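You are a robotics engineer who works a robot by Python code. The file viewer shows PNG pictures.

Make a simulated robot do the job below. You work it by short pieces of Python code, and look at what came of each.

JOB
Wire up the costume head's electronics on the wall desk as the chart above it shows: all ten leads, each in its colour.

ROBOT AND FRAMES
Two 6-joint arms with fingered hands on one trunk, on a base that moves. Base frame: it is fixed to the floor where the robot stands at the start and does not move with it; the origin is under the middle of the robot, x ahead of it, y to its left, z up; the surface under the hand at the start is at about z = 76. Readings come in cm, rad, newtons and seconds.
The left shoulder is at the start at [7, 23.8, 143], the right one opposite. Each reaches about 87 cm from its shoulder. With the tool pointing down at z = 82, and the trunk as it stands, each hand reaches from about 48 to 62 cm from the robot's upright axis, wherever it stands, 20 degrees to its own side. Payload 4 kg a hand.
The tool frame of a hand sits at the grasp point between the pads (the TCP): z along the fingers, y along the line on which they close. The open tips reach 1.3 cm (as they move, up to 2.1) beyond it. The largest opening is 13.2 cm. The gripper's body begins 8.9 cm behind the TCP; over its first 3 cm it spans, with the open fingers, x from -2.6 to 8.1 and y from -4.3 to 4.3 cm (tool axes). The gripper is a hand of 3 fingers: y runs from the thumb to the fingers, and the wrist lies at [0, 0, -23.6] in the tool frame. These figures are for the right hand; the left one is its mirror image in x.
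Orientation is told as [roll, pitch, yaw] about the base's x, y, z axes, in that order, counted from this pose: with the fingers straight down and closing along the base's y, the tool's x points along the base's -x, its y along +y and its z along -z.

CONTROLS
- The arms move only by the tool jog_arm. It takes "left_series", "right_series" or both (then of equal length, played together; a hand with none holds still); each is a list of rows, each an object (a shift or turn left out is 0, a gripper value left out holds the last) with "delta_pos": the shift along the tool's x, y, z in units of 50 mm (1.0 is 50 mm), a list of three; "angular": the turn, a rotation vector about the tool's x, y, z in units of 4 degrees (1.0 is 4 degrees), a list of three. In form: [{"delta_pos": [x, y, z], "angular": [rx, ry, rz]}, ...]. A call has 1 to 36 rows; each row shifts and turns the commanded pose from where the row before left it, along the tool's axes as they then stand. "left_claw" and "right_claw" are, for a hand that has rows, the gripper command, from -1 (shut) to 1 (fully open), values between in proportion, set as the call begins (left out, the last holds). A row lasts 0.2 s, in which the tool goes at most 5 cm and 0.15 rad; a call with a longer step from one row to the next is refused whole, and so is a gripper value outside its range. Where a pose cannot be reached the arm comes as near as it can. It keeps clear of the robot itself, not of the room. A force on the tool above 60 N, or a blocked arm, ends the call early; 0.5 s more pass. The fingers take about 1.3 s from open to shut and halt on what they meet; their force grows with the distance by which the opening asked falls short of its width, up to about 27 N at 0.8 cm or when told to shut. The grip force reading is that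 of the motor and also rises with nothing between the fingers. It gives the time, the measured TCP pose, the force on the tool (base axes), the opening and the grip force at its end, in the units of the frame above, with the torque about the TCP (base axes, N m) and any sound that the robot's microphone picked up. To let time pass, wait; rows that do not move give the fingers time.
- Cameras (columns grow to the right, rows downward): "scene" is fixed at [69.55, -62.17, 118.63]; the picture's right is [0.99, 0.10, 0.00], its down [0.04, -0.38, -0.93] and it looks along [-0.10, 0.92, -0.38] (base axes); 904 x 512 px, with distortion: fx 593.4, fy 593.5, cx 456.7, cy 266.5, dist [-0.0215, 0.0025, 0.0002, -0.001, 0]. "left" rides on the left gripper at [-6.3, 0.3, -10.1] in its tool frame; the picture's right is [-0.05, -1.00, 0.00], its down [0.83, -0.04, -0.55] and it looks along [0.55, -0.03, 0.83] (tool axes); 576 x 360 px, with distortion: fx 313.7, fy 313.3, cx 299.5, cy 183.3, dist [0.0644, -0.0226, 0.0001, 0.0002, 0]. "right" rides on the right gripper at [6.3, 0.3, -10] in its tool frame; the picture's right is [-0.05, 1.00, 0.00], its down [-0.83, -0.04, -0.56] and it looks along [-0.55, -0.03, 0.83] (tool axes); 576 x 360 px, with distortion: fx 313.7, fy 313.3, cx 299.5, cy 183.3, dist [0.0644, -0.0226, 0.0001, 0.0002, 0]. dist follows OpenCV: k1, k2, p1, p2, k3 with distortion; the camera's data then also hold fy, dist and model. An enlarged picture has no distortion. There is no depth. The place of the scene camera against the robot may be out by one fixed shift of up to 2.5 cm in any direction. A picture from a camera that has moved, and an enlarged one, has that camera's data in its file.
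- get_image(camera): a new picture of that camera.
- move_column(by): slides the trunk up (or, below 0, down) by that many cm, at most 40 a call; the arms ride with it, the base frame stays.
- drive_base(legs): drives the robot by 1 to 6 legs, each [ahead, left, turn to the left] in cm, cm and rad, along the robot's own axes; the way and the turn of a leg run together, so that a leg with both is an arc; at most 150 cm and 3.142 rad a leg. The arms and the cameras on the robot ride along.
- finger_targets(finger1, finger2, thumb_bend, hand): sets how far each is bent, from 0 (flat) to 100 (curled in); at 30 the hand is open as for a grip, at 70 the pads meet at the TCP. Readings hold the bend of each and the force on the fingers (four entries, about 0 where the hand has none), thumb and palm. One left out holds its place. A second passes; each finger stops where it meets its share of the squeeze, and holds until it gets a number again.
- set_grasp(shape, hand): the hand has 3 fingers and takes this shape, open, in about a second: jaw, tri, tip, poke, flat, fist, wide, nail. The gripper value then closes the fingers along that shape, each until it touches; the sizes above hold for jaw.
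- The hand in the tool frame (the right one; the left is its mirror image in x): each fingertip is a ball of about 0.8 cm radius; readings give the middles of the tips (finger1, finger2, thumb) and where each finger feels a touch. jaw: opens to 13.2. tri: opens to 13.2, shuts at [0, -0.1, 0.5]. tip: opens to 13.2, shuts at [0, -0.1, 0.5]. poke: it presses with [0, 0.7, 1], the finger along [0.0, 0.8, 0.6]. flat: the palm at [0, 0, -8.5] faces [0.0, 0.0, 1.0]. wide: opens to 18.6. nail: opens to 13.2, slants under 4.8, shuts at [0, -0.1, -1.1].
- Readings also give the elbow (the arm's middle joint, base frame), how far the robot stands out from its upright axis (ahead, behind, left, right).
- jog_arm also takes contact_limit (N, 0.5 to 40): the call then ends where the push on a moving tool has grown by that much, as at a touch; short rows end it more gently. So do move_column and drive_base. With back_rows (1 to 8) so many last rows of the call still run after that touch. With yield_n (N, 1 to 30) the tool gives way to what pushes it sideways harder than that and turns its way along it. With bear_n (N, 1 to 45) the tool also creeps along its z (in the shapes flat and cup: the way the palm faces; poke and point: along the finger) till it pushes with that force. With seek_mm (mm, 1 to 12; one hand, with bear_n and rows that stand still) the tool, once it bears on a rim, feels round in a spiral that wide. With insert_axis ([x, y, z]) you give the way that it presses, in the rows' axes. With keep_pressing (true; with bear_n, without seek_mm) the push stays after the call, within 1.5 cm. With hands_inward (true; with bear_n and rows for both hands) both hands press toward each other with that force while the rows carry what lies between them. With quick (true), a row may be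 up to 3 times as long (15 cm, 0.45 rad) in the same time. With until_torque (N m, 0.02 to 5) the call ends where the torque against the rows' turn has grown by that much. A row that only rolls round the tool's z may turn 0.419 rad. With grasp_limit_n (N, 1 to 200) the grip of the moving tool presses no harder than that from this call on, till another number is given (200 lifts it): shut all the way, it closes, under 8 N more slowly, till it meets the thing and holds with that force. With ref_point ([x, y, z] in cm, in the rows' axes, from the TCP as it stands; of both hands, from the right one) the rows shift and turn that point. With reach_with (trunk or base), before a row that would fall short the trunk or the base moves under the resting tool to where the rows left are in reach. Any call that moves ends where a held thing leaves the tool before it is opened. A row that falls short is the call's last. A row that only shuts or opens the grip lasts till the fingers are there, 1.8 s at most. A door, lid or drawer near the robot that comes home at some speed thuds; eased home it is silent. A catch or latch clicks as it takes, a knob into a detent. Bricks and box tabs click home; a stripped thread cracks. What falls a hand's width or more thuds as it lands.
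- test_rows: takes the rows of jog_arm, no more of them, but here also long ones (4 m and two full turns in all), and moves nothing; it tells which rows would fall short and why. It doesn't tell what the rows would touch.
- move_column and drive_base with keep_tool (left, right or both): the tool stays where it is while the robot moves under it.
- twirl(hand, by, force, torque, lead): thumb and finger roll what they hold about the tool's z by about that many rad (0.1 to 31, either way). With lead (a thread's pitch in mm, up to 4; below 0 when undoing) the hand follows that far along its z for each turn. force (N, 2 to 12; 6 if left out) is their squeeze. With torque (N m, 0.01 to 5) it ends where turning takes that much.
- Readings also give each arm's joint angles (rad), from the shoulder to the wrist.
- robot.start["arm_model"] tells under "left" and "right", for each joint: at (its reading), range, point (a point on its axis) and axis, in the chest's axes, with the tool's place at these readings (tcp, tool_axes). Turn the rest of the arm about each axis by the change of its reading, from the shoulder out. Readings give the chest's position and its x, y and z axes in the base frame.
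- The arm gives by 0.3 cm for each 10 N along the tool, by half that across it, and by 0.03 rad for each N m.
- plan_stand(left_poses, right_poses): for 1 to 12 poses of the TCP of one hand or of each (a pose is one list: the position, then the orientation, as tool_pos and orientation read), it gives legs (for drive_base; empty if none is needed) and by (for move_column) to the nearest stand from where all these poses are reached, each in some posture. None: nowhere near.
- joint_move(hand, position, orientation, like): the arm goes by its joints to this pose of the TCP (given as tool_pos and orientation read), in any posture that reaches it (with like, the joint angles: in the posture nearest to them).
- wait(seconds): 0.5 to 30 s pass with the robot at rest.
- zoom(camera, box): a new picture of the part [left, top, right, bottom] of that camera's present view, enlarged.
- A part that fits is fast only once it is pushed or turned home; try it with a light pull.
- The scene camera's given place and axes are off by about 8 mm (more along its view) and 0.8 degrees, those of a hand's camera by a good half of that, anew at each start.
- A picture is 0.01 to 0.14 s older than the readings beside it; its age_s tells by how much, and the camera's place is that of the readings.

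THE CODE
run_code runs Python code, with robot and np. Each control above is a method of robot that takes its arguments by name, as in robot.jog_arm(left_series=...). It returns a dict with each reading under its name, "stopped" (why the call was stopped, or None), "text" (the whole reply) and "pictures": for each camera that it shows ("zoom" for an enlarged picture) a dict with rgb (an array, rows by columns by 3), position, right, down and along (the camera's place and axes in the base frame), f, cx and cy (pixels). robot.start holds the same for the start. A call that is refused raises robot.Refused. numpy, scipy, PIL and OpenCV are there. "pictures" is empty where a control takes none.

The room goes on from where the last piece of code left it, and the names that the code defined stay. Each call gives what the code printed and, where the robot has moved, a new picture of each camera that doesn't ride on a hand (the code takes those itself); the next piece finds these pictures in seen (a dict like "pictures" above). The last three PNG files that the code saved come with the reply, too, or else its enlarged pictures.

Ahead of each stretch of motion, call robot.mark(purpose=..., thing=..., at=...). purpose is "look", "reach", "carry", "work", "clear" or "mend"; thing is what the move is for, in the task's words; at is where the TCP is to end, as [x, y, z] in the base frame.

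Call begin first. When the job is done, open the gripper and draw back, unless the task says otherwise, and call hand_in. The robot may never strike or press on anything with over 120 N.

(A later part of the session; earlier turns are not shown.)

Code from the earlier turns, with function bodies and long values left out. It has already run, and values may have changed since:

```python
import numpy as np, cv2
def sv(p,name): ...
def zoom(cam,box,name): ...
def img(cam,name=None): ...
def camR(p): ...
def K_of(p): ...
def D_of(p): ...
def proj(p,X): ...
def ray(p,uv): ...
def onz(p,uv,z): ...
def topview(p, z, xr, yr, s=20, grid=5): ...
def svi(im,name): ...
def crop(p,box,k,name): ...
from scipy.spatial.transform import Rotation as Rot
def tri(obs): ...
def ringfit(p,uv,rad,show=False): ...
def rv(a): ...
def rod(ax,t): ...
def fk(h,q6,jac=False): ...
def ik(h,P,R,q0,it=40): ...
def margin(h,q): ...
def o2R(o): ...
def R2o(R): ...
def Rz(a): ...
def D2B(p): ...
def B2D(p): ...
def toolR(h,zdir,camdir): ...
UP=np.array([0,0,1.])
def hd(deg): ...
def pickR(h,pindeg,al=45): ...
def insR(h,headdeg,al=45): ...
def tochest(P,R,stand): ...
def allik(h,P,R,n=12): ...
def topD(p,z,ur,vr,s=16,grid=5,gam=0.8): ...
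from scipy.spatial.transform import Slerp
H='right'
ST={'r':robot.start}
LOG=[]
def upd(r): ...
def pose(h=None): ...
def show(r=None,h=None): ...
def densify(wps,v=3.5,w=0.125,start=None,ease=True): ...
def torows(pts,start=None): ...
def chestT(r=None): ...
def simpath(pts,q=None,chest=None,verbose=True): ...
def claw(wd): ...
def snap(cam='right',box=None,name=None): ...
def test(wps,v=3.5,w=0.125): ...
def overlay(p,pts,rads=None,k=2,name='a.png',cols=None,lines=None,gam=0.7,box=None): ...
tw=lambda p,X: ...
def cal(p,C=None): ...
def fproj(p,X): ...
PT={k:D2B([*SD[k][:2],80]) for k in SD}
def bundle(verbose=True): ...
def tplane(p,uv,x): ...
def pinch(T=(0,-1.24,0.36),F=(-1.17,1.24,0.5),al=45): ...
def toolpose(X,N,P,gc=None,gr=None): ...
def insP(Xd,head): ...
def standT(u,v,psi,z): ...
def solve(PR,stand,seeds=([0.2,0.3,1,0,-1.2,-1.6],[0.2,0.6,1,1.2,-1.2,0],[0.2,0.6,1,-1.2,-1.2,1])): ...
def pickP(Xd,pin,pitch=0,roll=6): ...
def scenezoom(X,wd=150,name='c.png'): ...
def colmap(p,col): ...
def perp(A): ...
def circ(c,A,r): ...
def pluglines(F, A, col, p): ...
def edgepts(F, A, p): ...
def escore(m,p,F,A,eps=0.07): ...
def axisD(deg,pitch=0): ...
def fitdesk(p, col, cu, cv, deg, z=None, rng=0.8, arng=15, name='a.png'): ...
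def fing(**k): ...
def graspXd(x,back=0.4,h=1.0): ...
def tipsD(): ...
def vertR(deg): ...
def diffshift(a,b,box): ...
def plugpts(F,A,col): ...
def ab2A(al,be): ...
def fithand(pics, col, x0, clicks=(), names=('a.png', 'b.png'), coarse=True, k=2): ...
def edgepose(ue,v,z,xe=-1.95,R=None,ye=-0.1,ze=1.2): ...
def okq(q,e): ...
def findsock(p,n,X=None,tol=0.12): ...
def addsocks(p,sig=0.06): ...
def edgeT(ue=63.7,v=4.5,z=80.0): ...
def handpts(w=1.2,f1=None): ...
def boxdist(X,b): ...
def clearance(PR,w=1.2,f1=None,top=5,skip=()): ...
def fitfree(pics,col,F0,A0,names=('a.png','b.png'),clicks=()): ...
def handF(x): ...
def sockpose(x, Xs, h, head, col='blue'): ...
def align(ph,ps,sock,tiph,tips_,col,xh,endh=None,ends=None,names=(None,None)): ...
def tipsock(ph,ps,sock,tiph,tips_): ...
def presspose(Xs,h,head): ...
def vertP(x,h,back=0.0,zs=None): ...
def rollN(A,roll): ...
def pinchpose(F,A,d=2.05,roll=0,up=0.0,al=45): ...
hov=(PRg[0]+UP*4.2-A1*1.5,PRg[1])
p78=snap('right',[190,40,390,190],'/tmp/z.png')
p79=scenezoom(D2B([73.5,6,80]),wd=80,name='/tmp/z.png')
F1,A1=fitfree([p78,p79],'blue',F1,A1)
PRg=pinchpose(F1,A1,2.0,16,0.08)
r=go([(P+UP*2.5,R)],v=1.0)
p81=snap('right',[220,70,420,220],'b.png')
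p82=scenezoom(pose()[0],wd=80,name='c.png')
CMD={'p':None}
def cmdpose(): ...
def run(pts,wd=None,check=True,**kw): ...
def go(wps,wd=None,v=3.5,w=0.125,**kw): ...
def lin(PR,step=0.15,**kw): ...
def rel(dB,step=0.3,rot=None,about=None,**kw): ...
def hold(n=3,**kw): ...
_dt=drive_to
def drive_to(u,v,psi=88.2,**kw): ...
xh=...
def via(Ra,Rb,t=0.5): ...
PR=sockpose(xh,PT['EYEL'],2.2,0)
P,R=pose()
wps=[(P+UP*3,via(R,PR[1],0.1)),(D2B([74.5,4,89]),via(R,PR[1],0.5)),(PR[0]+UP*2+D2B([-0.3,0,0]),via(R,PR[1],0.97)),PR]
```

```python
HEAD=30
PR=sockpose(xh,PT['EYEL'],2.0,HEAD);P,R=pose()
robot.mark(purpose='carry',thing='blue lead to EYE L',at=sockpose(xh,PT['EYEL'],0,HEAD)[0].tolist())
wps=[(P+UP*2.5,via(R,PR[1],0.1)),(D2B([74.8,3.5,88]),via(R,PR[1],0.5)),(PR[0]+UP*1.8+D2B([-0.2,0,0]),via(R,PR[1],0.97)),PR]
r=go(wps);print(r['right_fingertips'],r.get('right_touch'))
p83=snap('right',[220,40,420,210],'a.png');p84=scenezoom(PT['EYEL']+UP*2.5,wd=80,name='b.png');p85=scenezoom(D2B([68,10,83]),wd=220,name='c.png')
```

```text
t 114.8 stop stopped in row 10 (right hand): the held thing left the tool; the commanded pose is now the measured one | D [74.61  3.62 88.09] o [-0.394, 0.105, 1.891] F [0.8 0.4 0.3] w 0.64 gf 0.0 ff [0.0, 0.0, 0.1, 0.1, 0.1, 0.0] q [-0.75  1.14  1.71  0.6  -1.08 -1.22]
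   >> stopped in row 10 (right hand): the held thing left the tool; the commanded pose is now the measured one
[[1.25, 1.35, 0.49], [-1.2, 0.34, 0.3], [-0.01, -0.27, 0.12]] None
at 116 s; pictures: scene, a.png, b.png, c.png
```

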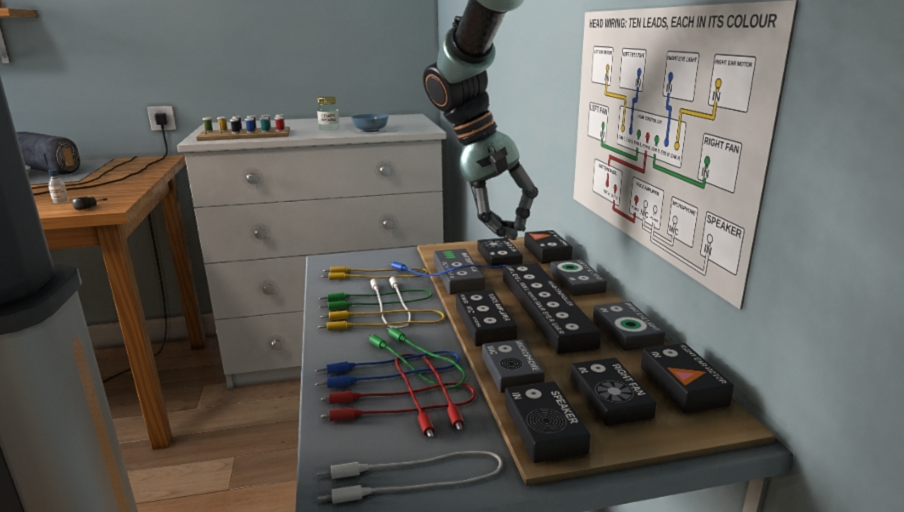

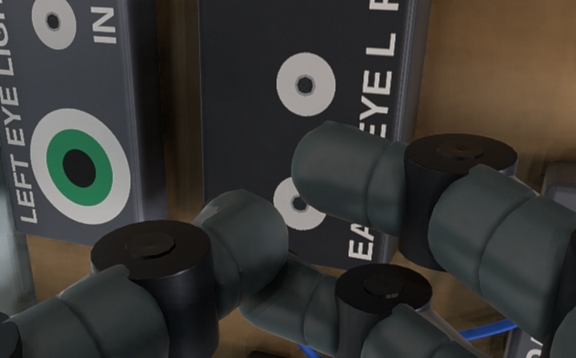

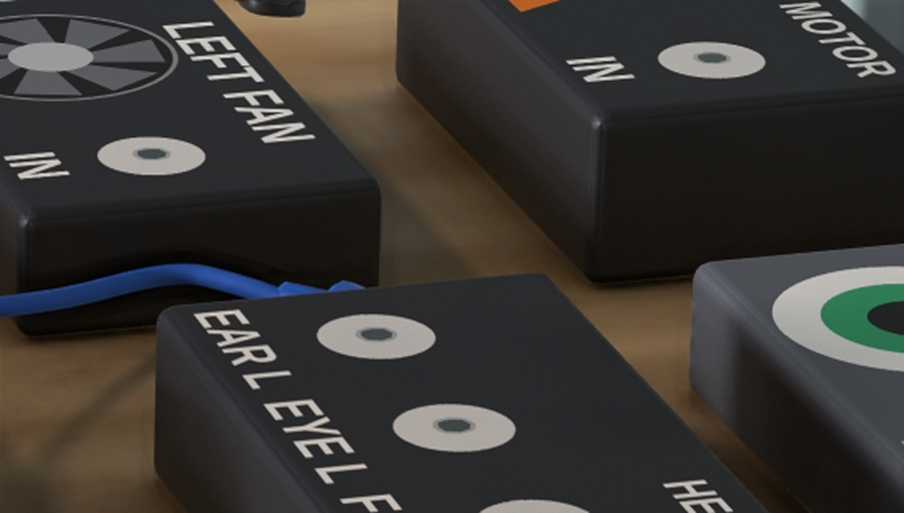

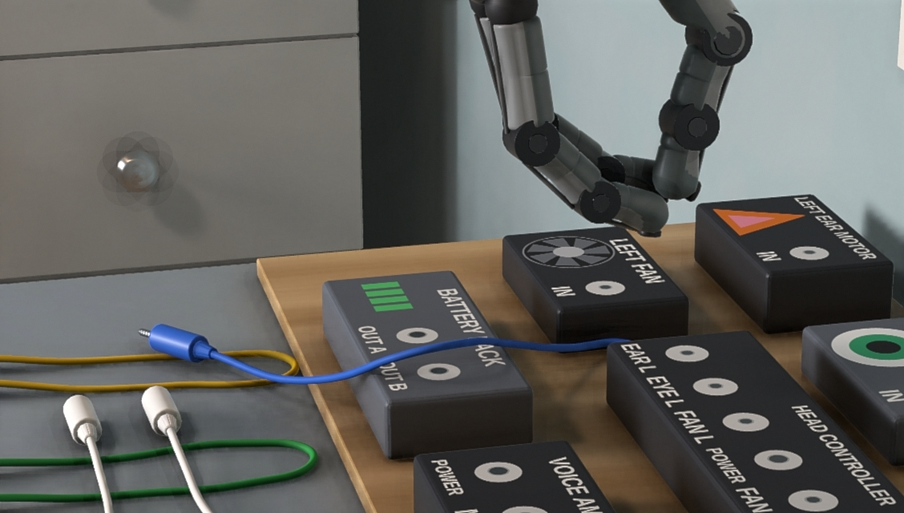

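```python
print([l for l in ST['r']['text'].split('\n') if not l.startswith(('left_','chest','stands','trunk','robot','right_'))])
p86=snap('right',name='a.png');p87=scenezoom(D2B([58,20,77.5]),wd=80,name='b.png');addsocks(p86);addsocks(p83);bundle()
```

```text
['time: 114.8', "right joints allow a turn about the tool's z of: [4.189, -1.745]", 'stops so far: 1', 'stopped in row 10 (right hand): the held thing left the tool; the commanded pose is now the measured one']
93 right {'EARL': ([-0.03, 0.06], np.float64(0.87), 31), 'EYEL': ([-0.03, 0.06], np.float64(0.87), 48), 'lfan': ([-0.02, 0.09], np.float64(0.87), 48)}
90 right {'EYEL': ([-0.06, 0.03], np.float64(0.87), 48)}
right [-0.2132  0.6436  0.022  -0.0066  0.0015 -0.0008] sd [0.0335 0.0375 0.0322 0.0015 0.0015 0.001 ]
scene [-0.7334  1.4854  1.4262  0.0023  0.0077  0.0159] sd [0.0918 0.0832 0.1068 0.001  0.0009 0.0014]
rms 0.4305639456538715
big 16 [-1.15  1.83  0.51] [-2.1  1.4]
{'EARL': [76.58, 6.09, 79.66], 'EARR': [76.39, -14.9, 79.67], 'EYEL': [76.55, 2.58, 79.67], 'EYER': [76.43, -11.38, 79.67], 'FANL': [76.52, -0.91, 79.67], 'FANR': [76.46, -7.92, 79.68], 'POWER': [76.49, -4.36, 79.65], 'aMIC': [66.48, -6.33, 79.49], 'aPOW': [66.51, -2.52, 79.48], 'aSPK': [66.45, -10.13, 79.49], 'b1l': [43.21, 28.17, 76.61], 'b1r': [43.7, 24.9, 76.61], 'b2l': [42.95, -12.83, 76.61], 'b2r': [42.91, -15.98, 76.61], 'batA': [66.65, 11.16, 79.47], 'batB': [66.61, 7.16, 79.47], 'lear': [85.39, 15.35, 79.9], 'leye': [84.35, -0.7, 80.0], 'lfan': [76.04, 15.53, 79.09], 'mic': [66.37, -17.34, 79.12], 'r1l': [43.49, -19.34, 76.62], 'r1r': [43.44, -22.69, 76.61], 'rear': [85.08, -24.49, 79.9], 'reye': [84.25, -12.0, 80.0], 'rfan': [75.7, -24.41, 79.1], 'spk': [66.28, -28.14, 79.53], 'w1l': [42.85, -32.1, 76.62], 'y1l': [44.54, 21.51,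 76.61], 'y1r': [44.07, 18.22, 76.61]}
at 117 s; pictures: a.png, b.png
```

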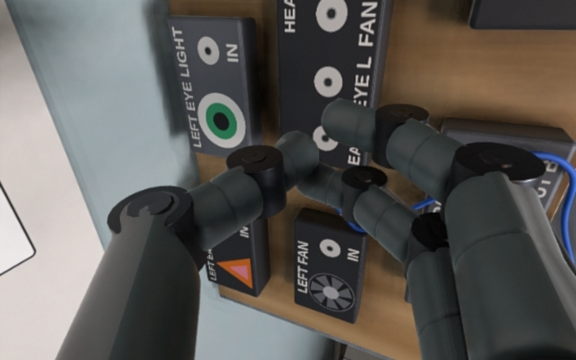

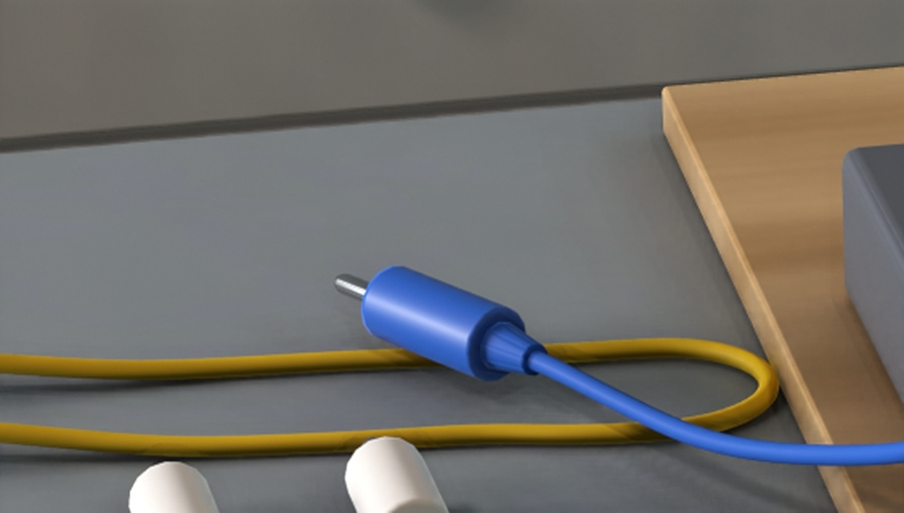

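```python
def ladder(edgept,heading,S=5.9,zf=76.0):
    E=np.array(edgept,float)+[0,0,0.18];th=np.arcsin((E[2]-zf-0.17)/S);A=axisD(heading,np.degrees(th));T=D2B(E)+A*S;return T-A*1.4,A
def cagepose(F,A,d=1.7,lean=0,up=0.0):
    hh=np.degrees(np.arctan2(*B2D(A)[[1,0]]));R=toolR(H,hd(hh)*np.sin(np.radians(lean))-UP*np.cos(np.radians(lean)),hd(hh))
    return F-A*d+UP*up-R@np.array([0,-0.03,0.45]),R
for nm,ev,hs in(('wall',12,(180,190,200)),('left corner',17.3,(150,165,180)),('right corner',5.4,(195,215,235))):
  for h_ in hs:
    for S in(5.4,6.0,6.6):
        F,A=ladder((63.95,ev,79.47),h_,S);print(nm,h_,S,round(np.degrees(np.arcsin(-A[2]))),end=' ');clearance(cagepose(F,A),1.3,top=3)
```

```text
wall 180 5.4 40 clear [('f2_0', 'bat', -0.39), ('f2_1', 'bat', -0.37), ('f2nail', 'bat', 0.31)]
wall 180 6.0 35 clear [('f2_0', 'bat', 0.17), ('f2_1', 'bat', 0.17), ('f2nail', 'board', 0.22)]
wall 180 6.6 32 clear [('f2nail', 'board', 0.36), ('f2_0', 'board', 0.38), ('thnail', 'desk', 0.7)]
wall 190 5.4 40 clear [('f2_0', 'bat', 0.01), ('f2_1', 'bat', 0.12), ('thnail', 'board', 0.39)]
wall 190 6.0 35 clear [('f2nail', 'board', 0.23), ('f2_0', 'board', 0.43), ('f2_0', 'bat', 0.6)]
wall 190 6.6 32 clear [('f2_0', 'board', 0.5), ('f2nail', 'board', 0.53), ('thnail', 'desk', 0.7)]
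wall 200 5.4 40 clear [('th_0', 'bat', -0.0), ('th_1', 'bat', 0.17), ('f2_0', 'bat', 0.23)]
wall 200 6.0 35 clear [('f2nail', 'board', 0.3), ('thnail', 'board', 0.31), ('f2_0', 'board', 0.47)]
wall 200 6.6 32 clear [('f2_0', 'board', 0.6), ('f2nail', 'board', 0.66), ('thnail', 'desk', 0.7)]
left corner 150 5.4 40 clear [('f2_0', 'bat', -0.14), ('f2nail', 'bat', 0.24), ('f2nail', 'board', 0.42)]
left corner 150 6.0 35 clear [('f2_0', 'bat', 0.2), ('f2nail', 'board', 0.22), ('f2_0', 'board', 0.42)]
left corner 150 6.6 32 clear [('f2nail', 'board', 0.05), ('f2_0', 'board', 0.25), ('f2_0', 'bat', 0.7)]
left corner 165 5.4 40 clear [('f2_0', 'bat', -0.11), ('f2nail', 'bat', 0.27), ('f2nail', 'board', 0.42)]
left corner 165 6.0 35 clear [('f2nail', 'board', 0.22), ('f2_0', 'bat', 0.31), ('f2_0', 'board', 0.42)]
left corner 165 6.6 32 clear [('f2nail', 'board', 0.08), ('f2_0', 'board', 0.26), ('thnail', 'desk', 0.7)]
left corner 180 5.4 40 clear [('f2_0', 'bat', 0.01), ('f2nail', 'board', 0.42), ('f2nail', 'bat', 0.43)]
left corner 180 6.0 35 clear [('f2nail', 'board', 0.22), ('f2_0', 'board', 0.42), ('f2_0', 'bat', 0.5)]
left corner 180 6.6 32 clear [('f2nail', 'board', 0.36), ('f2_0', 'board', 0.38), ('thnail', 'desk', 0.7)]
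right corner 195 5.4 40 clear [('f2_0', 'bat', 0.12), ('f2_1', 'bat', 0.37), ('thnail', 'board', 0.37)]
right corner 195 6.0 35 clear [('f2nail', 'board', 0.26), ('f2_0', 'board', 0.44), ('thnail', 'board', 0.46)]
right corner 195 6.6 32 clear [('f2_0', 'board', 0.55), ('f2nail', 'board', 0.6), ('thnail', 'desk', 0.7)]
right corner 215 5.4 40 clear [('thnail', 'board', 0.37), ('f2nail', 'board', 0.42), ('f2_0', 'bat', 0.51)]
right corner 215 6.0 35 clear [('thnail', 'board', 0.17), ('f2nail', 'board', 0.39), ('th_0', 'board', 0.47)]
right corner 215 6.6 32 clear [('thnail', 'board', 0.08), ('th_0', 'board', 0.37), ('th_1', 'amp', 0.63)]
right corner 235 5.4 40 clear [('thnail', 'board', 0.37), ('f2nail', 'board', 0.43), ('f2_0', 'board', 0.65)]
right corner 235 6.0 35 clear [('thnail', 'board', 0.17), ('f2nail', 'board', 0.41), ('th_0', 'board', 0.47)]
right corner 235 6.6 32 clear [('thnail', 'board', 0.0), ('th_0', 'amp', 0.25), ('th_1', 'amp', 0.25)]
at 117 s; pictures: none, as the robot has not moved
```

```python
q=cal(p87);a_=B2D(onz(q,(337,282),76.9)[0]);b_=B2D(onz(q,(535,360),77.1)[0]);print(a_,b_)
d=a_-b_;hB=np.degrees(np.arctan2(d[1],d[0]));c=(a_*0.45+b_*0.55);xb=np.array([c[0],c[1],hB]);print(xb)
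PR=vertP(xb,5.0,back=2.0)
robot.mark(purpose='reach',thing='blue lead, free plug',at=vertP(xb,1.0)[0].tolist())
P,R=pose()
r=go([(D2B([66,11,89]),via(R,PR[1],0.55)),PR],wd=1.5,v=4,w=0.14);print(r['right_fingertips'])
p88=snap('right',[190,10,410,160],'/tmp/z.png');p89=scenezoom(D2B([58,20,77.5]),wd=80,name='/tmp/z.png')
A0=D2B(d/np.linalg.norm(d));F1,A1=fitfree([p88,p89],'blue',D2B(a_)-A0*1.4,A0,clicks=[(1,'tip',(337,282)),(1,'end',(535,360))])
```

```text
[56.24096915 21.19721206 76.9       ] [58.79761876 16.61227045 77.1       ]
[ 57.64712643  18.67549417 119.14485895]
t 122.1 stop None | D [58.77 16.99 81.33] o [-0.001, -0.001, -0.745] F [-1.1 -0.2  0.2] w 1.43 gf 0.1 ff [0.1, 0.1, 0.1, 0.0, 0.0, 0.0] q [-0.19  0.57  1.47  0.59 -1.3   0.98]
   lag [ 0.12  0.05 -0.14]
[[1.2, 1.5, 0.49], [-1.24, 1.6, 0.46], [-0.02, -1.7, 0.32]]
in hand [ 2.20e+00 -8.00e-02  4.35e+00  8.93e+01 -1.93e+00] score [np.float64(0.67), np.float64(0.63)] click 0.014
   tip s -1.10 dist 4.15 [ 0.1   1.54 -3.85]
   tip s -3.54 dist 4.15 [ 0.1   1.56 -3.85]
   tip s -2.22 dist 4.35 [-0.01 -1.69 -4.  ]
front [56.98 20.08 76.9 ] heading 121.2 down 0.8
at 122 s; pictures: scene, z.png, a.png, b.png
```

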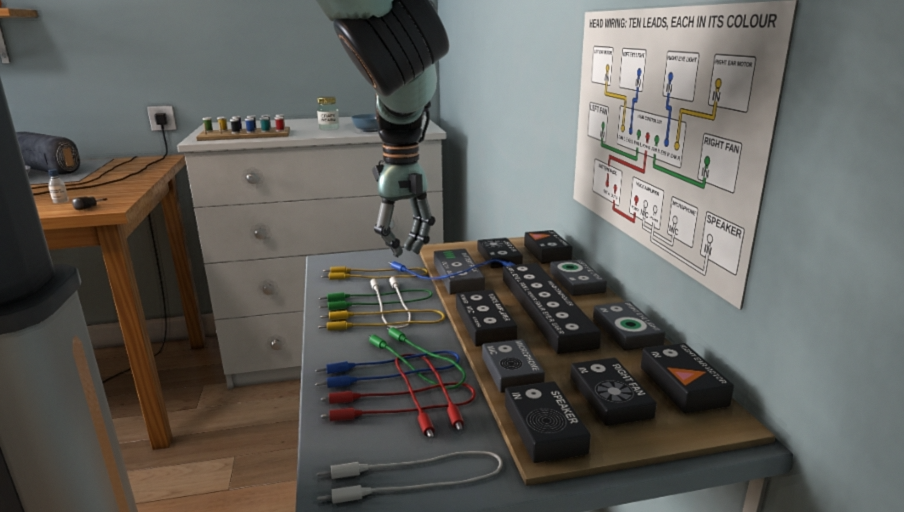

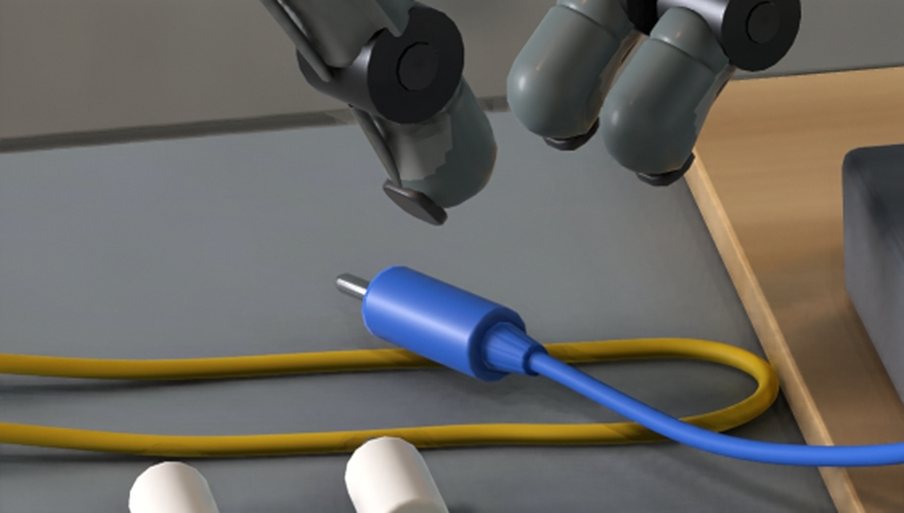

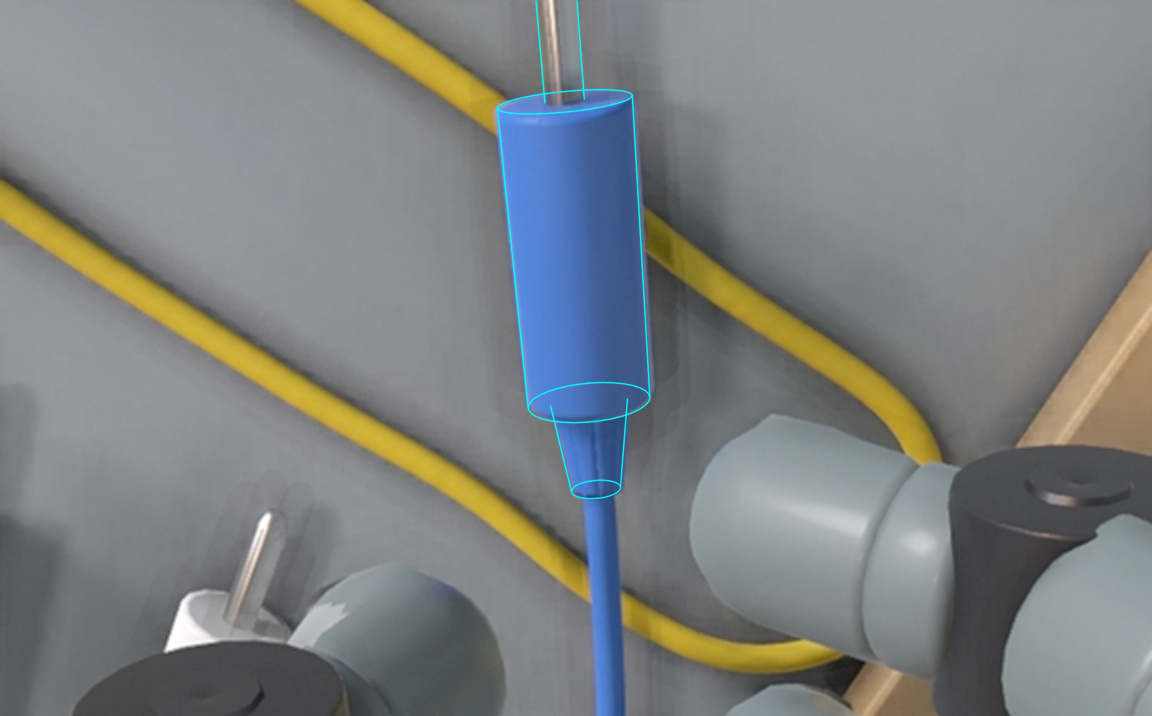

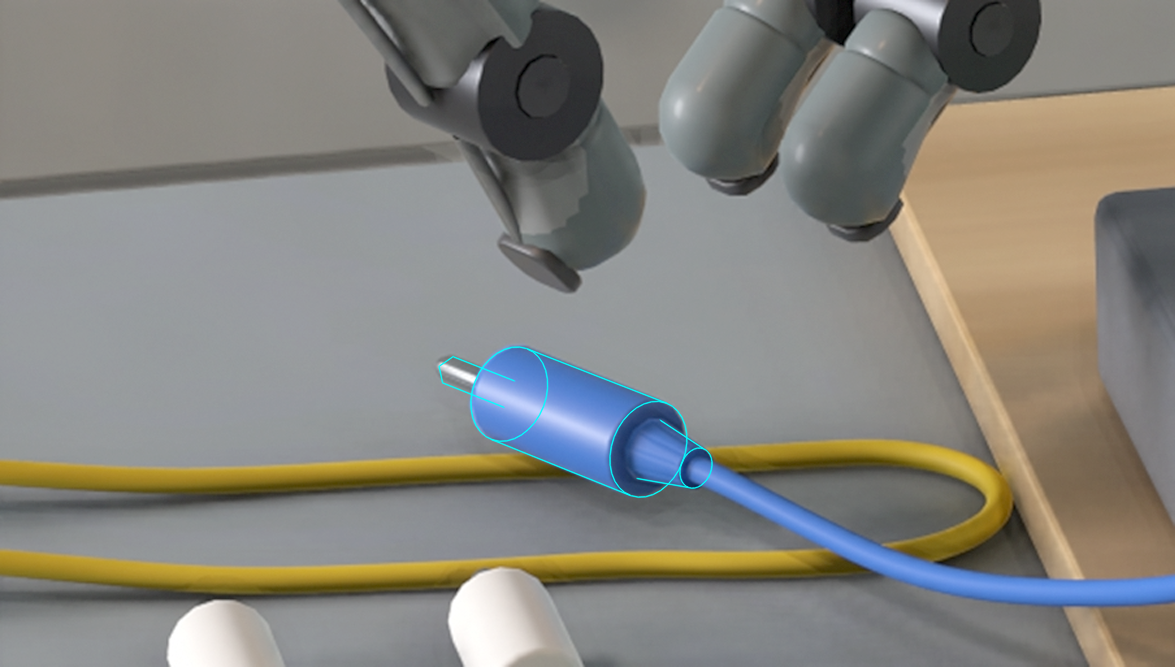

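```python
import inspect, time
p100=snap('scene',name='a.png')
p101=snap('right',name='b.png')
show()
```

```text
t 122.1 stop None | D [58.77 16.99 81.33] o [-0.001, -0.001, -0.745] F [-1.1 -0.2  0.2] w 1.43 gf 0.1 ff [0.1, 0.1, 0.1, 0.0, 0.0, 0.0] q [-0.19  0.57  1.47  0.59 -1.3   0.98]
at 122 s; pictures: a.png, b.png
```

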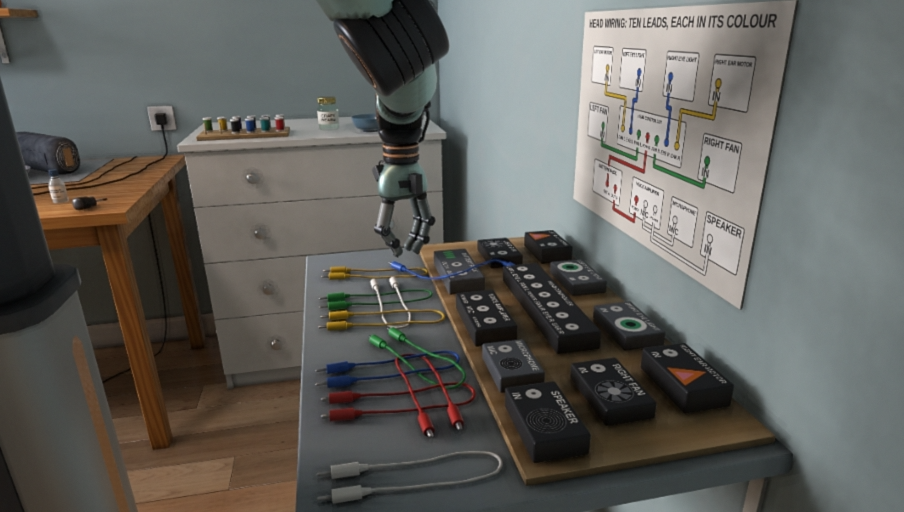

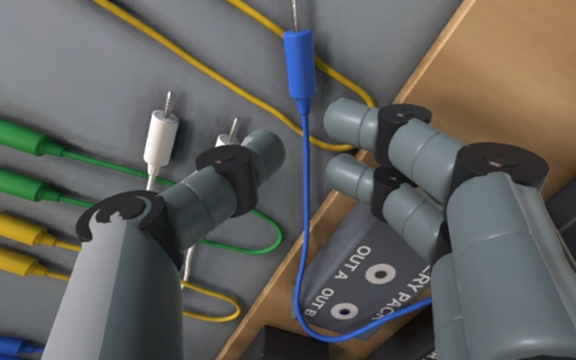

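```python
c=B2D(F1-A1*1.35);print(c)
xb=[c[0],c[1],121.2]
robot.mark(purpose='reach',thing='blue lead plug',at=vertP(xb,1.1)[0].tolist())
go([vertP(xb,3.6,back=0.6),vertP(xb,2.0)],v=1.5)
lin(vertP(xb,1.05),step=0.3,contact_limit=3)
print(tipsD())
p102=snap('right',name='a.png');p103=scenezoom(F1,150,'b.png')
```

```text
[57.67520752 18.92588367 76.91477661]
t 123.4 stop None | D [57.9  19.   78.39] o [-0.001, -0.002, -0.714] F [0.4 0.2 0. ] w 1.43 gf 0.1 ff [0.0, 0.0, 0.1, 0.0, 0.0, 0.0] q [-0.09  0.48  1.31  0.5  -1.26  0.88]
   lag [ 0.2   0.05 -0.08]
t 125.0 stop stopped in row 4 (right hand): the force on the tool changed by as much as was asked; the commanded pose now lies on the row's line, as far along as the tool got | D [57.72 19.09 77.64] o [0.001, -0.002, -0.714] F [0.1 0.8 1.5] w 1.39 gf 0.0 ff [0.0, 0.1, 0.0, 0.1, 0.1, 0.0] q [-0.07  0.46  1.28  0.49 -1.24  0.86]
[[58.39 20.89 77.15]
 [59.61 18.83 77.18]
 [56.28 18.19 77.32]]
at 125 s; pictures: scene, a.png, b.png
```

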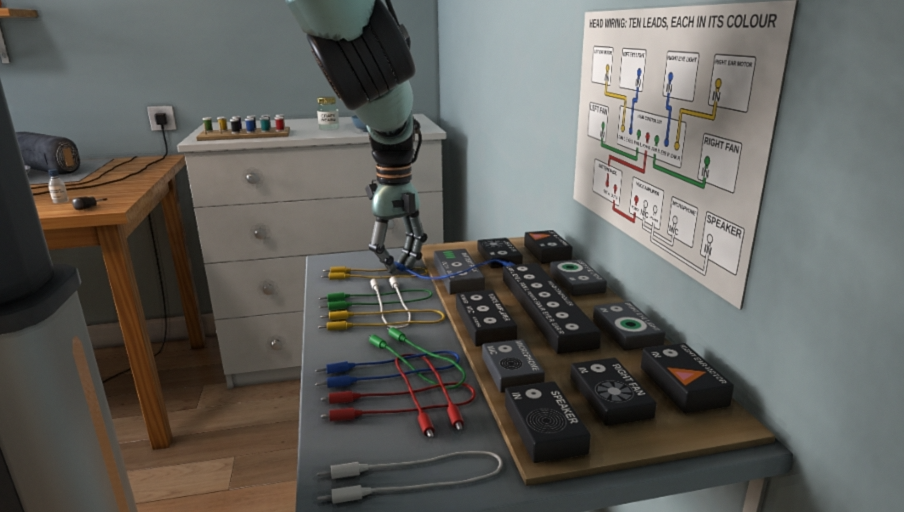

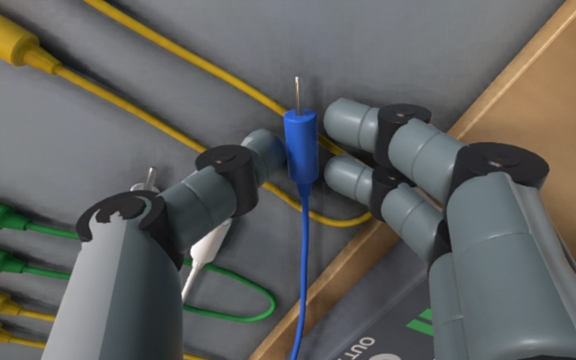

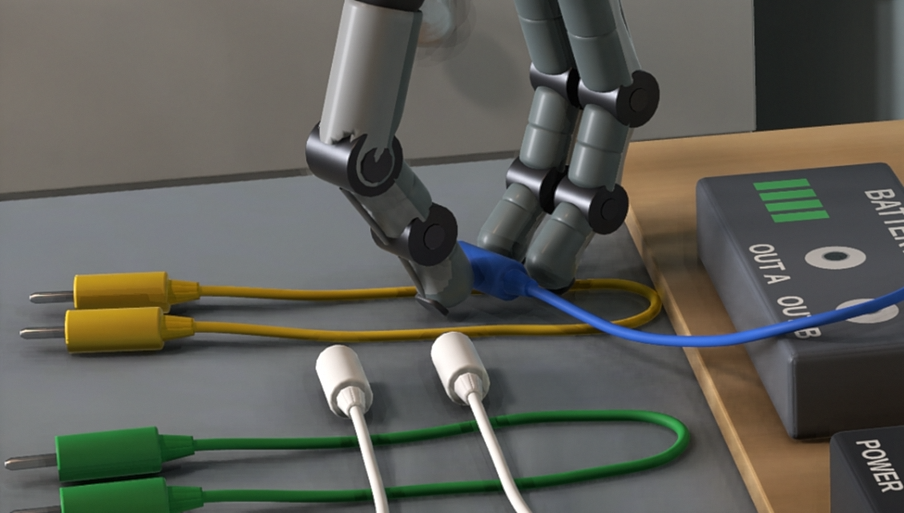

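```python
hold(1,right_claw=-1,grasp_limit_n=5)
robot.mark(purpose='carry',thing='blue lead plug',at=D2B([60.5,13,81]).tolist())
rel(UP*3.5,step=0.8)
p104=snap('right');p105=scenezoom(pose()[0],150,'c.png')
xh=fithand([p104,p105],'blue',[0,0,0.8,90,0])
```

```text
t 126.0 stop None | D [57.83 19.06 77.65] o [0.002, -0.004, -0.714] F [1.3 1.  3.1] w 0.52 gf 5.2 ff [3.0, 2.7, 0.1, 0.0, 5.9, 0.0] q [-0.07  0.46  1.28  0.49 -1.24  0.86]
t 127.4 stop None | D [57.73 19.   81.1 ] o [0.0, -0.001, -0.713] F [-0.6  0.1 -0.3] w 0.47 gf 4.5 ff [3.0, 3.5, 0.1, 0.0, 6.1, 0.0] q [-0.12  0.52  1.43  0.53 -1.32  0.92]
   lag [-0.1  -0.06 -0.05]
in hand [ 6.000e-02 -1.000e-02  6.200e-01  9.074e+01 -4.730e+00] score [np.float64(0.42), np.float64(0.29)] click 0.0
   tip s 0.96 dist 1.33 [ 0.11  1.33 -0.07]
   tip s -1.38 dist 1.20 [ 0.1   1.2  -0.02]
   tip s 0.01 dist 1.13 [-0.09 -1.12 -0.12]
at 127 s; pictures: scene, c.png, a.png, b.png
```

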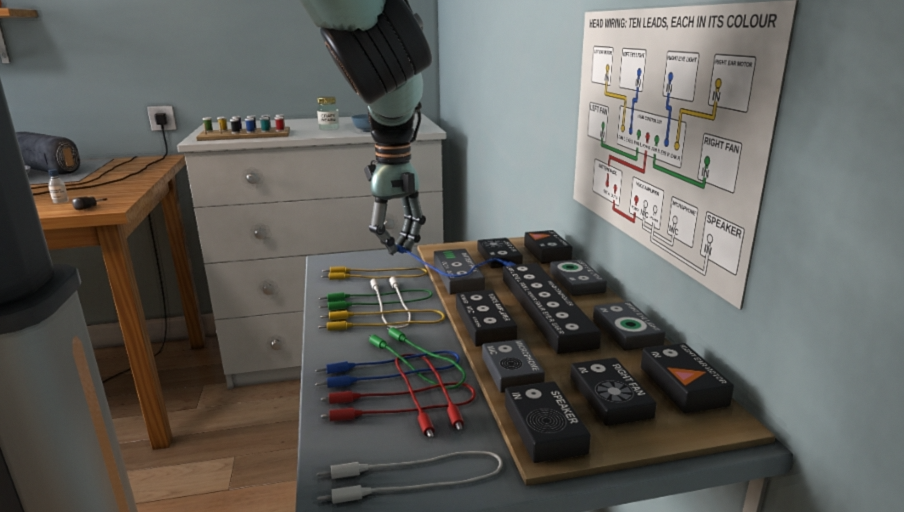

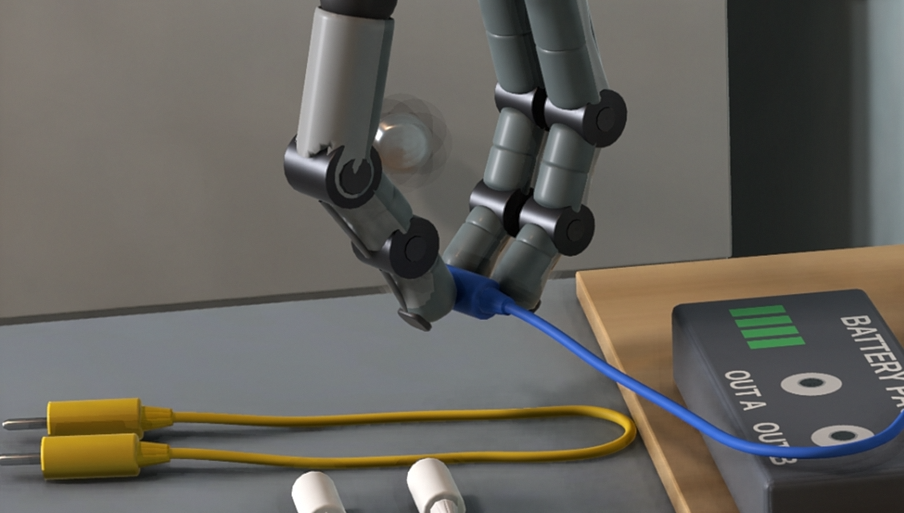

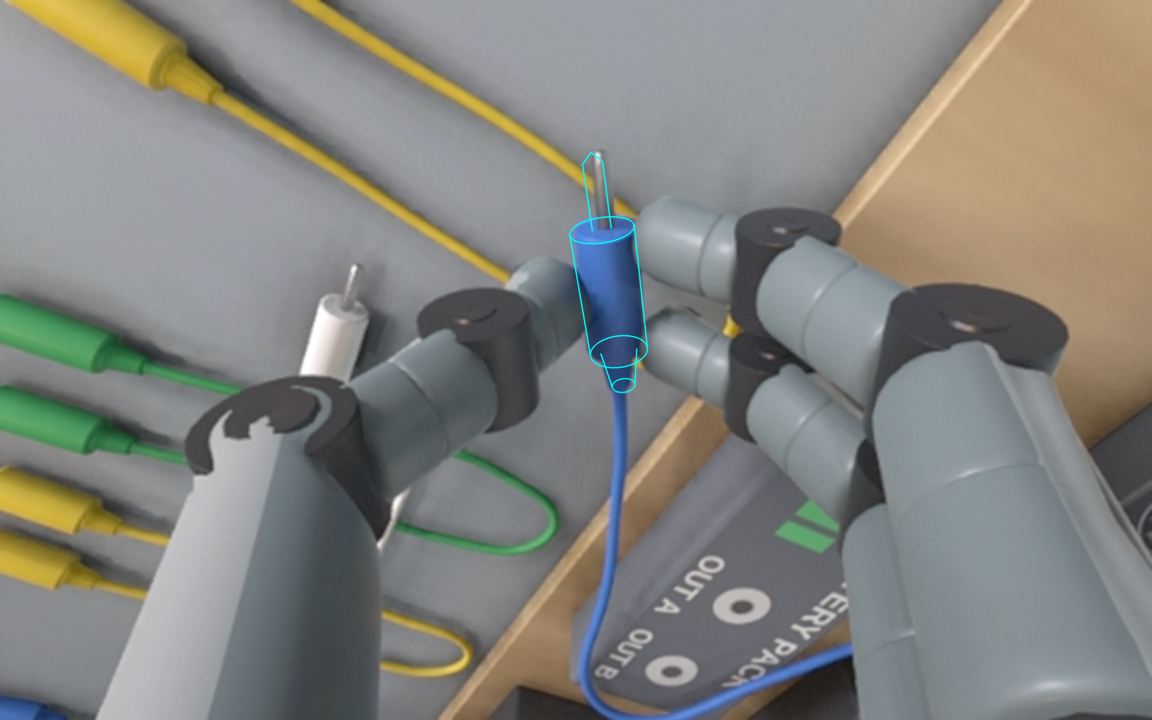

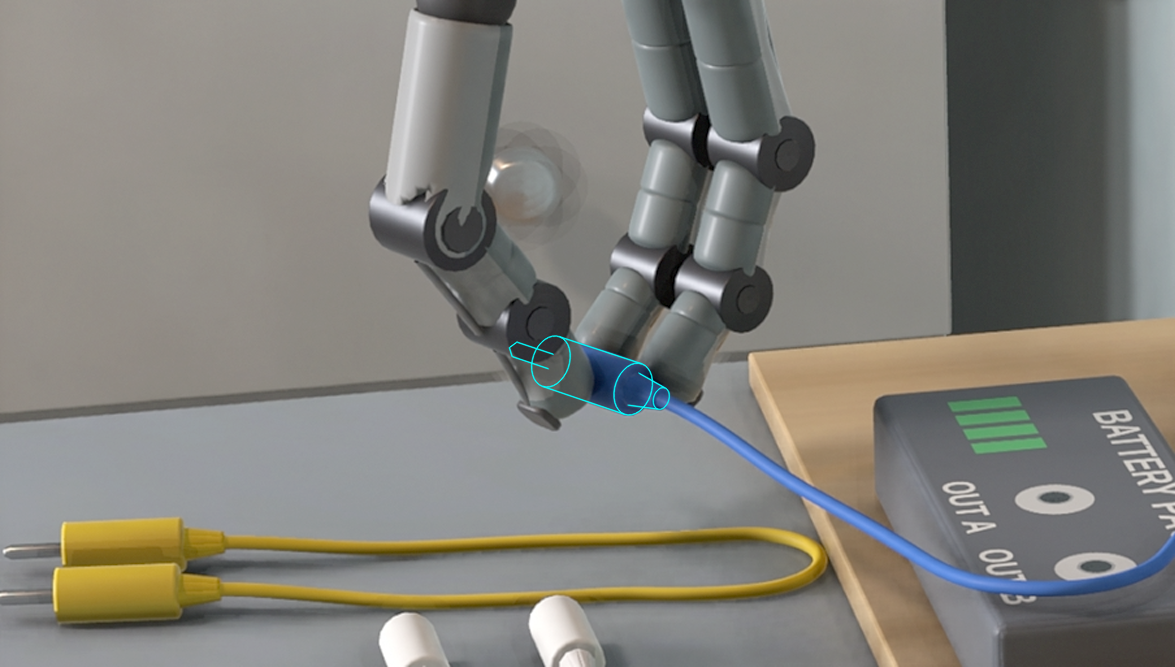

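```python
print(ST['r']['right_fingertips'],ST['r']['right_bend'])
def layR(head,pitch): return toolR(H,np.cross(axisD(head,pitch),np.cross(UP,hd(head))*-1)*1,axisD(head,pitch))
A_=axisD(190,30);R_=layR(190,30);print(B2D(R_[:,0]).round(2),B2D(R_[:,2]).round(2))
Fl,Al=ladder((63.95,12.5,79.43),190,6.0);print(B2D(Fl),B2D(Al))
xh=np.array([0.05,0,0.65,90,-2.])
def laypose(xh,Fl,Al,head,pitch,up=0):
    R=layR(head,pitch);Fh,Ah=handF(xh)
    # keep the cord point (4.6 behind front face) on the edge
    return Fl-Al*4.6+UP*up-R@(Fh-Ah*4.6),R
PRl=laypose(xh,Fl,Al,190,32)
print(B2D(PRl[0]));clearance(PRl,1.4)
up1=(PRl[0]+UP*2.5,PRl[1])
test([(pose()[0]+UP*1.0+D2B([0.5,-3,0]),via(pose()[1],PRl[1],0.5)),up1,PRl,cagepose(Fl,Al,1.6)])
clearance(cagepose(Fl,Al,1.6),1.4)
```

```text
[[1.13, 1.24, 0.54], [-1.21, 1.3, 0.62], [-0.02, -1.13, 0.5]] [67.0, 67.0, 69.0]
[-0.85 -0.15 -0.5 ] [ 0.49  0.09 -0.87]
[60.23837561 11.84554048 76.97266667] [-0.80687487 -0.14227381 -0.57333333]
[60.95960875 11.85754024 78.46653876]
clear [('f1nail', 'desk', 0.52), ('f1_0', 'desk', 0.61), ('thnail', 'board', 0.76), ('th_0', 'board', 1.06), ('thnail', 'desk', 1.11)]
sim n 17 err 0.00 marg [0.75 0.72 0.85 2.2  0.58 2.12] maxdq 0.22 min|q5| 1.13 qend [-0.29  0.63  1.41  0.66 -1.14 -0.31]
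every row is in reach
right fingertips at the last pose, as now bent (base frame): [[53.2, 31.1, 77.7], [55.3, 32.3, 77.7], [55.4, 29.5, 77.8]]
clear [('f2nail', 'board', 0.2), ('f2_0', 'board', 0.37), ('thnail', 'board', 0.66), ('th_0', 'board', 0.7), ('f2_0', 'bat', 0.7)]
at 127 s; pictures: scene
```

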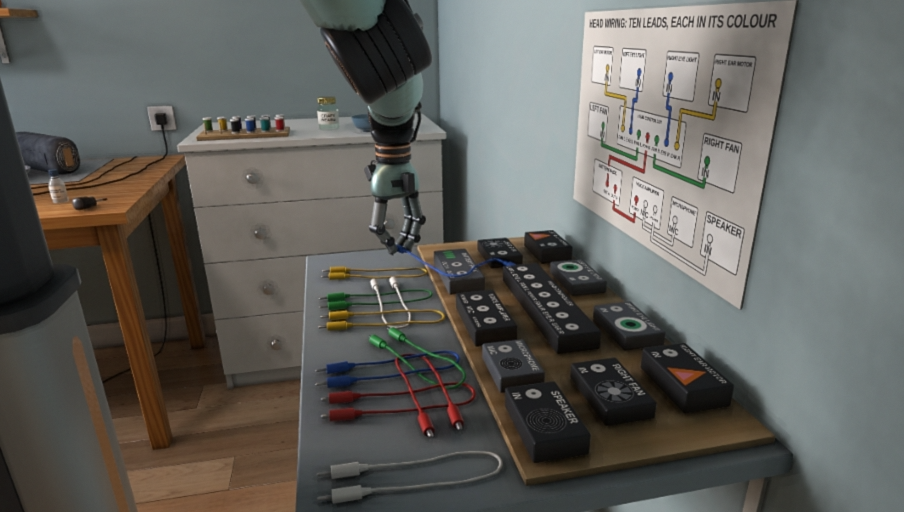

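```python
for l in LOG:
    if 'right_fingertips' in l and l['right_grip_width']<1.3:
        print(l['time'],'w',l['right_grip_width'],'gf',l['right_gripper_force'],l['right_finger forces'],l['right_fingertips'],l['right_bend'])
print(ST['r']['text'])
```

```text
10.8 w 1.02 gf 0.1 [0.0, 0.0, 0.1, 0.1, 0.1, 0.0] [[1.2, -1.74, -1.81], [-1.15, 1.83, 0.51], [0.07, -1.98, 0.41]] [86.0, 64.0, 64.0]
20.8 w 1.0 gf 0.1 [0.0, 0.0, 0.1, 0.0, 0.1, 0.0] [[1.17, 1.03, -0.13], [-1.24, 1.48, 0.52], [0.03, -1.19, 0.01]] [71.0, 66.0, 64.0]
28.9 w 1.29 gf 0.1 [0.0, 0.1, 0.1, 0.0, 0.0, 0.0] [[1.22, 1.39, 0.55], [-1.19, 1.36, 0.5], [-0.04, -1.51, 0.35]] [66.0, 67.0, 66.0]
30.6 w 1.16 gf 0.0 [0.0, 0.0, 0.1, 0.0, 2.4, 0.1] [[1.22, 1.39, 0.55], [-1.19, 1.36, 0.5], [-0.04, -1.51, 0.35]] [66.0, 67.0, 67.0]
31.5 w 0.15 gf 5.0 [0.0, 2.7, 0.0, 0.0, 2.4, 0.0] [[1.26, 0.61, 0.4], [-1.19, 1.19, 0.53], [-0.01, -0.84, 0.42]] [71.0, 67.0, 70.0]
32.6 w 0.0 gf 5.2 [0.0, 0.0, 0.0, 0.0, 0.0, 0.1] [[1.26, 0.61, 0.4], [-1.23, 0.68, 0.38], [0.06, -0.43, 0.25]] [71.0, 71.0, 70.0]
34.9 w 0.0 gf 5.0 [0.0, 0.0, 0.0, 0.0, 0.0, 0.1] [[1.26, 0.5, 0.35], [-1.23, 0.68, 0.38], [0.06, -0.43, 0.25]] [71.0, 71.0, 70.0]
47.4 w 0.48 gf 5.0 [1.4, 1.6, 0.0, 0.1, 6.2, 0.0] [[1.16, 1.08, 0.58], [-1.26, 1.11, 0.57], [-0.02, -1.38, 0.44]] [68.0, 68.0, 68.0]
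48.4 w 0.8 gf 5.4 [1.8, 2.1, 0.0, 0.0, 3.6, 0.1] [[1.19, 1.21, 0.46], [-1.26, 1.15, 0.48], [0.0, -1.26, 0.33]] [68.0, 68.0, 67.0]
50.4 w 0.8 gf 4.5 [1.7, 2.1, 0.0, 0.1, 3.6, 0.0] [[1.19, 1.21, 0.46], [-1.26, 1.15, 0.48], [0.0, -1.26, 0.33]] [68.0, 68.0, 67.0]
51.5 w 0.74 gf 13.7 [5.8, 5.8, 0.0, 0.0, 11.4, 0.1] [[1.23, 1.16, 0.48], [-1.1, 1.07, 0.58], [0.06, -1.15, 0.43]] [69.0, 69.0, 68.0]
53.0 w 0.74 gf 14.3 [5.8, 5.7, 0.0, 0.1, 11.3, 0.1] [[1.23, 1.16, 0.48], [-1.1, 1.07, 0.58], [0.06, -1.15, 0.43]] [69.0, 69.0, 68.0]
54.7 w 0.74 gf 13.5 [5.8, 5.5, 0.0, 0.0, 11.2, 0.0] [[1.23, 1.16, 0.48], [-1.1, 1.07, 0.58], [0.06, -1.15, 0.43]] [69.0, 69.0, 68.0]
56.7 w 0.74 gf 14.5 [5.7, 5.5, 0.0, 0.0, 11.1, 0.0] [[1.23, 1.16, 0.48], [-1.1, 1.07, 0.58], [0.06, -1.15, 0.43]] [69.0, 69.0, 68.0]
58.9 w 0.74 gf 13.7 [5.0, 5.5, 0.0, 0.0, 10.7, 0.0] [[1.23, 1.16, 0.48], [-1.21, 0.89, 0.44], [0.06, -1.15, 0.43]] [69.0, 70.0, 68.0]
60.0 w 0.67 gf 5.4 [2.1, 2.1, 0.0, 0.0, 4.0, 0.1] [[1.23, 1.16, 0.48], [-1.15, 1.01, 0.51], [-0.02, -1.26, 0.4]] [68.0, 69.0, 68.0]
62.2 w 0.0 gf 4.3 [0.1, 0.0, 0.1, 0.1, 0.0, 0.0] [[1.17, 0.7, 0.45], [-1.15, 0.43, 0.58], [-0.03, -0.8, 0.4]] [70.0, 71.0, 70.0]
66.4 w 0.0 gf 5.3 [0.0, 0.0, 0.0, 0.1, 0.0, 0.1] [[1.19, 0.36, 0.41], [-1.2, 0.3, 0.47], [0.0, -0.52, 0.26]] [72.0, 72.0, 70.0]
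78.7 w 0.86 gf 12.5 [1.3, 11.1, 0.1, 0.1, 12.2, 0.0] [[1.16, 1.75, 0.52], [-1.18, 1.69, 0.79], [0.04, -0.32, 0.15]] [64.0, 64.0, 71.0]
80.3 w 0.74 gf 12.0 [0.8, 11.4, 0.1, 0.0, 11.9, 0.1] [[1.16, 1.75, 0.52], [-1.16, 1.86, 0.83], [-0.03, -0.03, 0.08]] [64.0, 63.0, 74.0]
84.1 w 0.7 gf 13.4 [0.5, 12.9, 0.0, 0.0, 13.3, 0.1] [[1.25, 1.61, 0.47], [-1.19, 1.68, 0.76], [-0.03, -0.21, 0.1]] [65.0, 64.0, 74.0]
85.8 w 0.7 gf 13.7 [0.5, 12.9, 0.0, 0.0, 13.3, 0.1] [[1.25, 1.61, 0.47], [-1.19, 1.68, 0.76], [-0.03, -0.21, 0.1]] [65.0, 64.0, 74.0]
88.9 w 0.7 gf 13.4 [0.5, 12.9, 0.0, 0.0, 13.3, 0.1] [[1.25, 1.61, 0.47], [-1.19, 1.68, 0.76], [-0.03, -0.21, 0.1]] [65.0, 64.0, 74.0]
91.5 w 0.83 gf 15.3 [2.1, 14.2, 0.1, 0.0, 14.5, 0.1] [[1.18, 1.72, 0.48], [-1.22, 1.64, 0.75], [-0.03, -0.31, 0.06]] [65.0, 65.0, 74.0]
111.2 w 0.57 gf 12.2 [0.3, 12.6, 0.0, 0.0, 11.9, 0.0] [[1.25, 1.35, 0.49], [-1.17, 1.61, 0.75], [-0.03, -0.19, 0.06]] [66.0, 65.0, 73.0]
112.4 w 0.54 gf 12.2 [0.5, 12.6, 0.1, 0.1, 11.6, 0.1] [[1.25, 1.35, 0.49], [-1.17, 1.61, 0.75], [-0.03, -0.19, 0.06]] [66.0, 64.0, 74.0]
114.8 w 0.64 gf 0.0 [0.0, 0.0, 0.1, 0.1, 0.1, 0.0] [[1.25, 1.35, 0.49], [-1.2, 0.34, 0.3], [-0.01, -0.27, 0.12]] [66.0, 73.0, 73.0]
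126.0 w 0.52 gf 5.2 [3.0, 2.7, 0.1, 0.0, 5.9, 0.0] [[1.13, 1.24, 0.54], [-1.21, 1.3, 0.62], [-0.02, -1.13, 0.5]] [67.0, 67.0, 69.0]
127.4 w 0.47 gf 4.5 [3.0, 3.5, 0.1, 0.0, 6.1, 0.0] [[1.13, 1.24, 0.54], [-1.21, 1.3, 0.62], [-0.02, -1.13, 0.5]] [67.0, 67.0, 69.0]
time: 127.4
left_tool_pos: [-25.47, 13.2, 108.77]
left_orientation: [-0.001, 0.001, 1.853]
left_force: [0.1, -0.4, 0.6]
left_torque: [0.01, -0.01, -0.01]
left_grip_width: 13.2
left_gripper_force: 0.0
left_shape: jaw
left_bend: [30.0, 30.0, 30.0]
left_finger forces: [0.0, 0.1, 0.0, 0.0, 0.0, 0.0]
left_fingertips: [[-1.18, 7.45, 0.52], [1.18, 7.36, 0.47], [0.0, -7.53, 0.39]]
left_joint angles: [-0.059, 0.888, 0.0, 2.274, 0.983, -1.941, 2.14]
left_elbow: [-31.54, -16.12, 122.61]
right_tool_pos: [49.03, 35.91, 81.1]
right_orientation: [0.0, -0.001, -0.713]
right_force: [-0.6, -0.1, -0.3]
right_torque: [0.01, -0.01, 0.0]
right_grip_width: 0.47
right_gripper_force: 4.5
right_shape: tip
right_bend: [67.0, 67.0, 69.0]
right_finger forces: [3.0, 3.5, 0.1, 0.0, 6.1, 0.0]
right_fingertips: [[1.13, 1.24, 0.54], [-1.21, 1.3, 0.62], [-0.02, -1.13, 0.5]]
right_touch: [[1.11, 0.56, 0.6], [-1.25, 0.7, 0.62], [0.02, -0.59, 0.55]]
right_joint angles: [-0.122, 0.52, 0.0, 1.426, 0.534, -1.325, 0.925]
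right_elbow: [53.67, 6.26, 115.08]
right joints allow a turn about the tool's z of: [2.094, -3.84]
trunk travel left (down, up): [-87.5, 6.5]
robot x, y, heading: [17.76, -11.29, 1.854]
stands out: [44.6, 25.7, 56.7, 49.0]
chest position: [17.5, -11.0, 142.89]
chest axes: [[-0.2806, 0.9598, -0.0014], [-0.9598, -0.2806, -0.0001], [-0.0005, 0.0013, 1.0]]
stops so far: 1
at 127 s; pictures: none, as the robot has not moved
```

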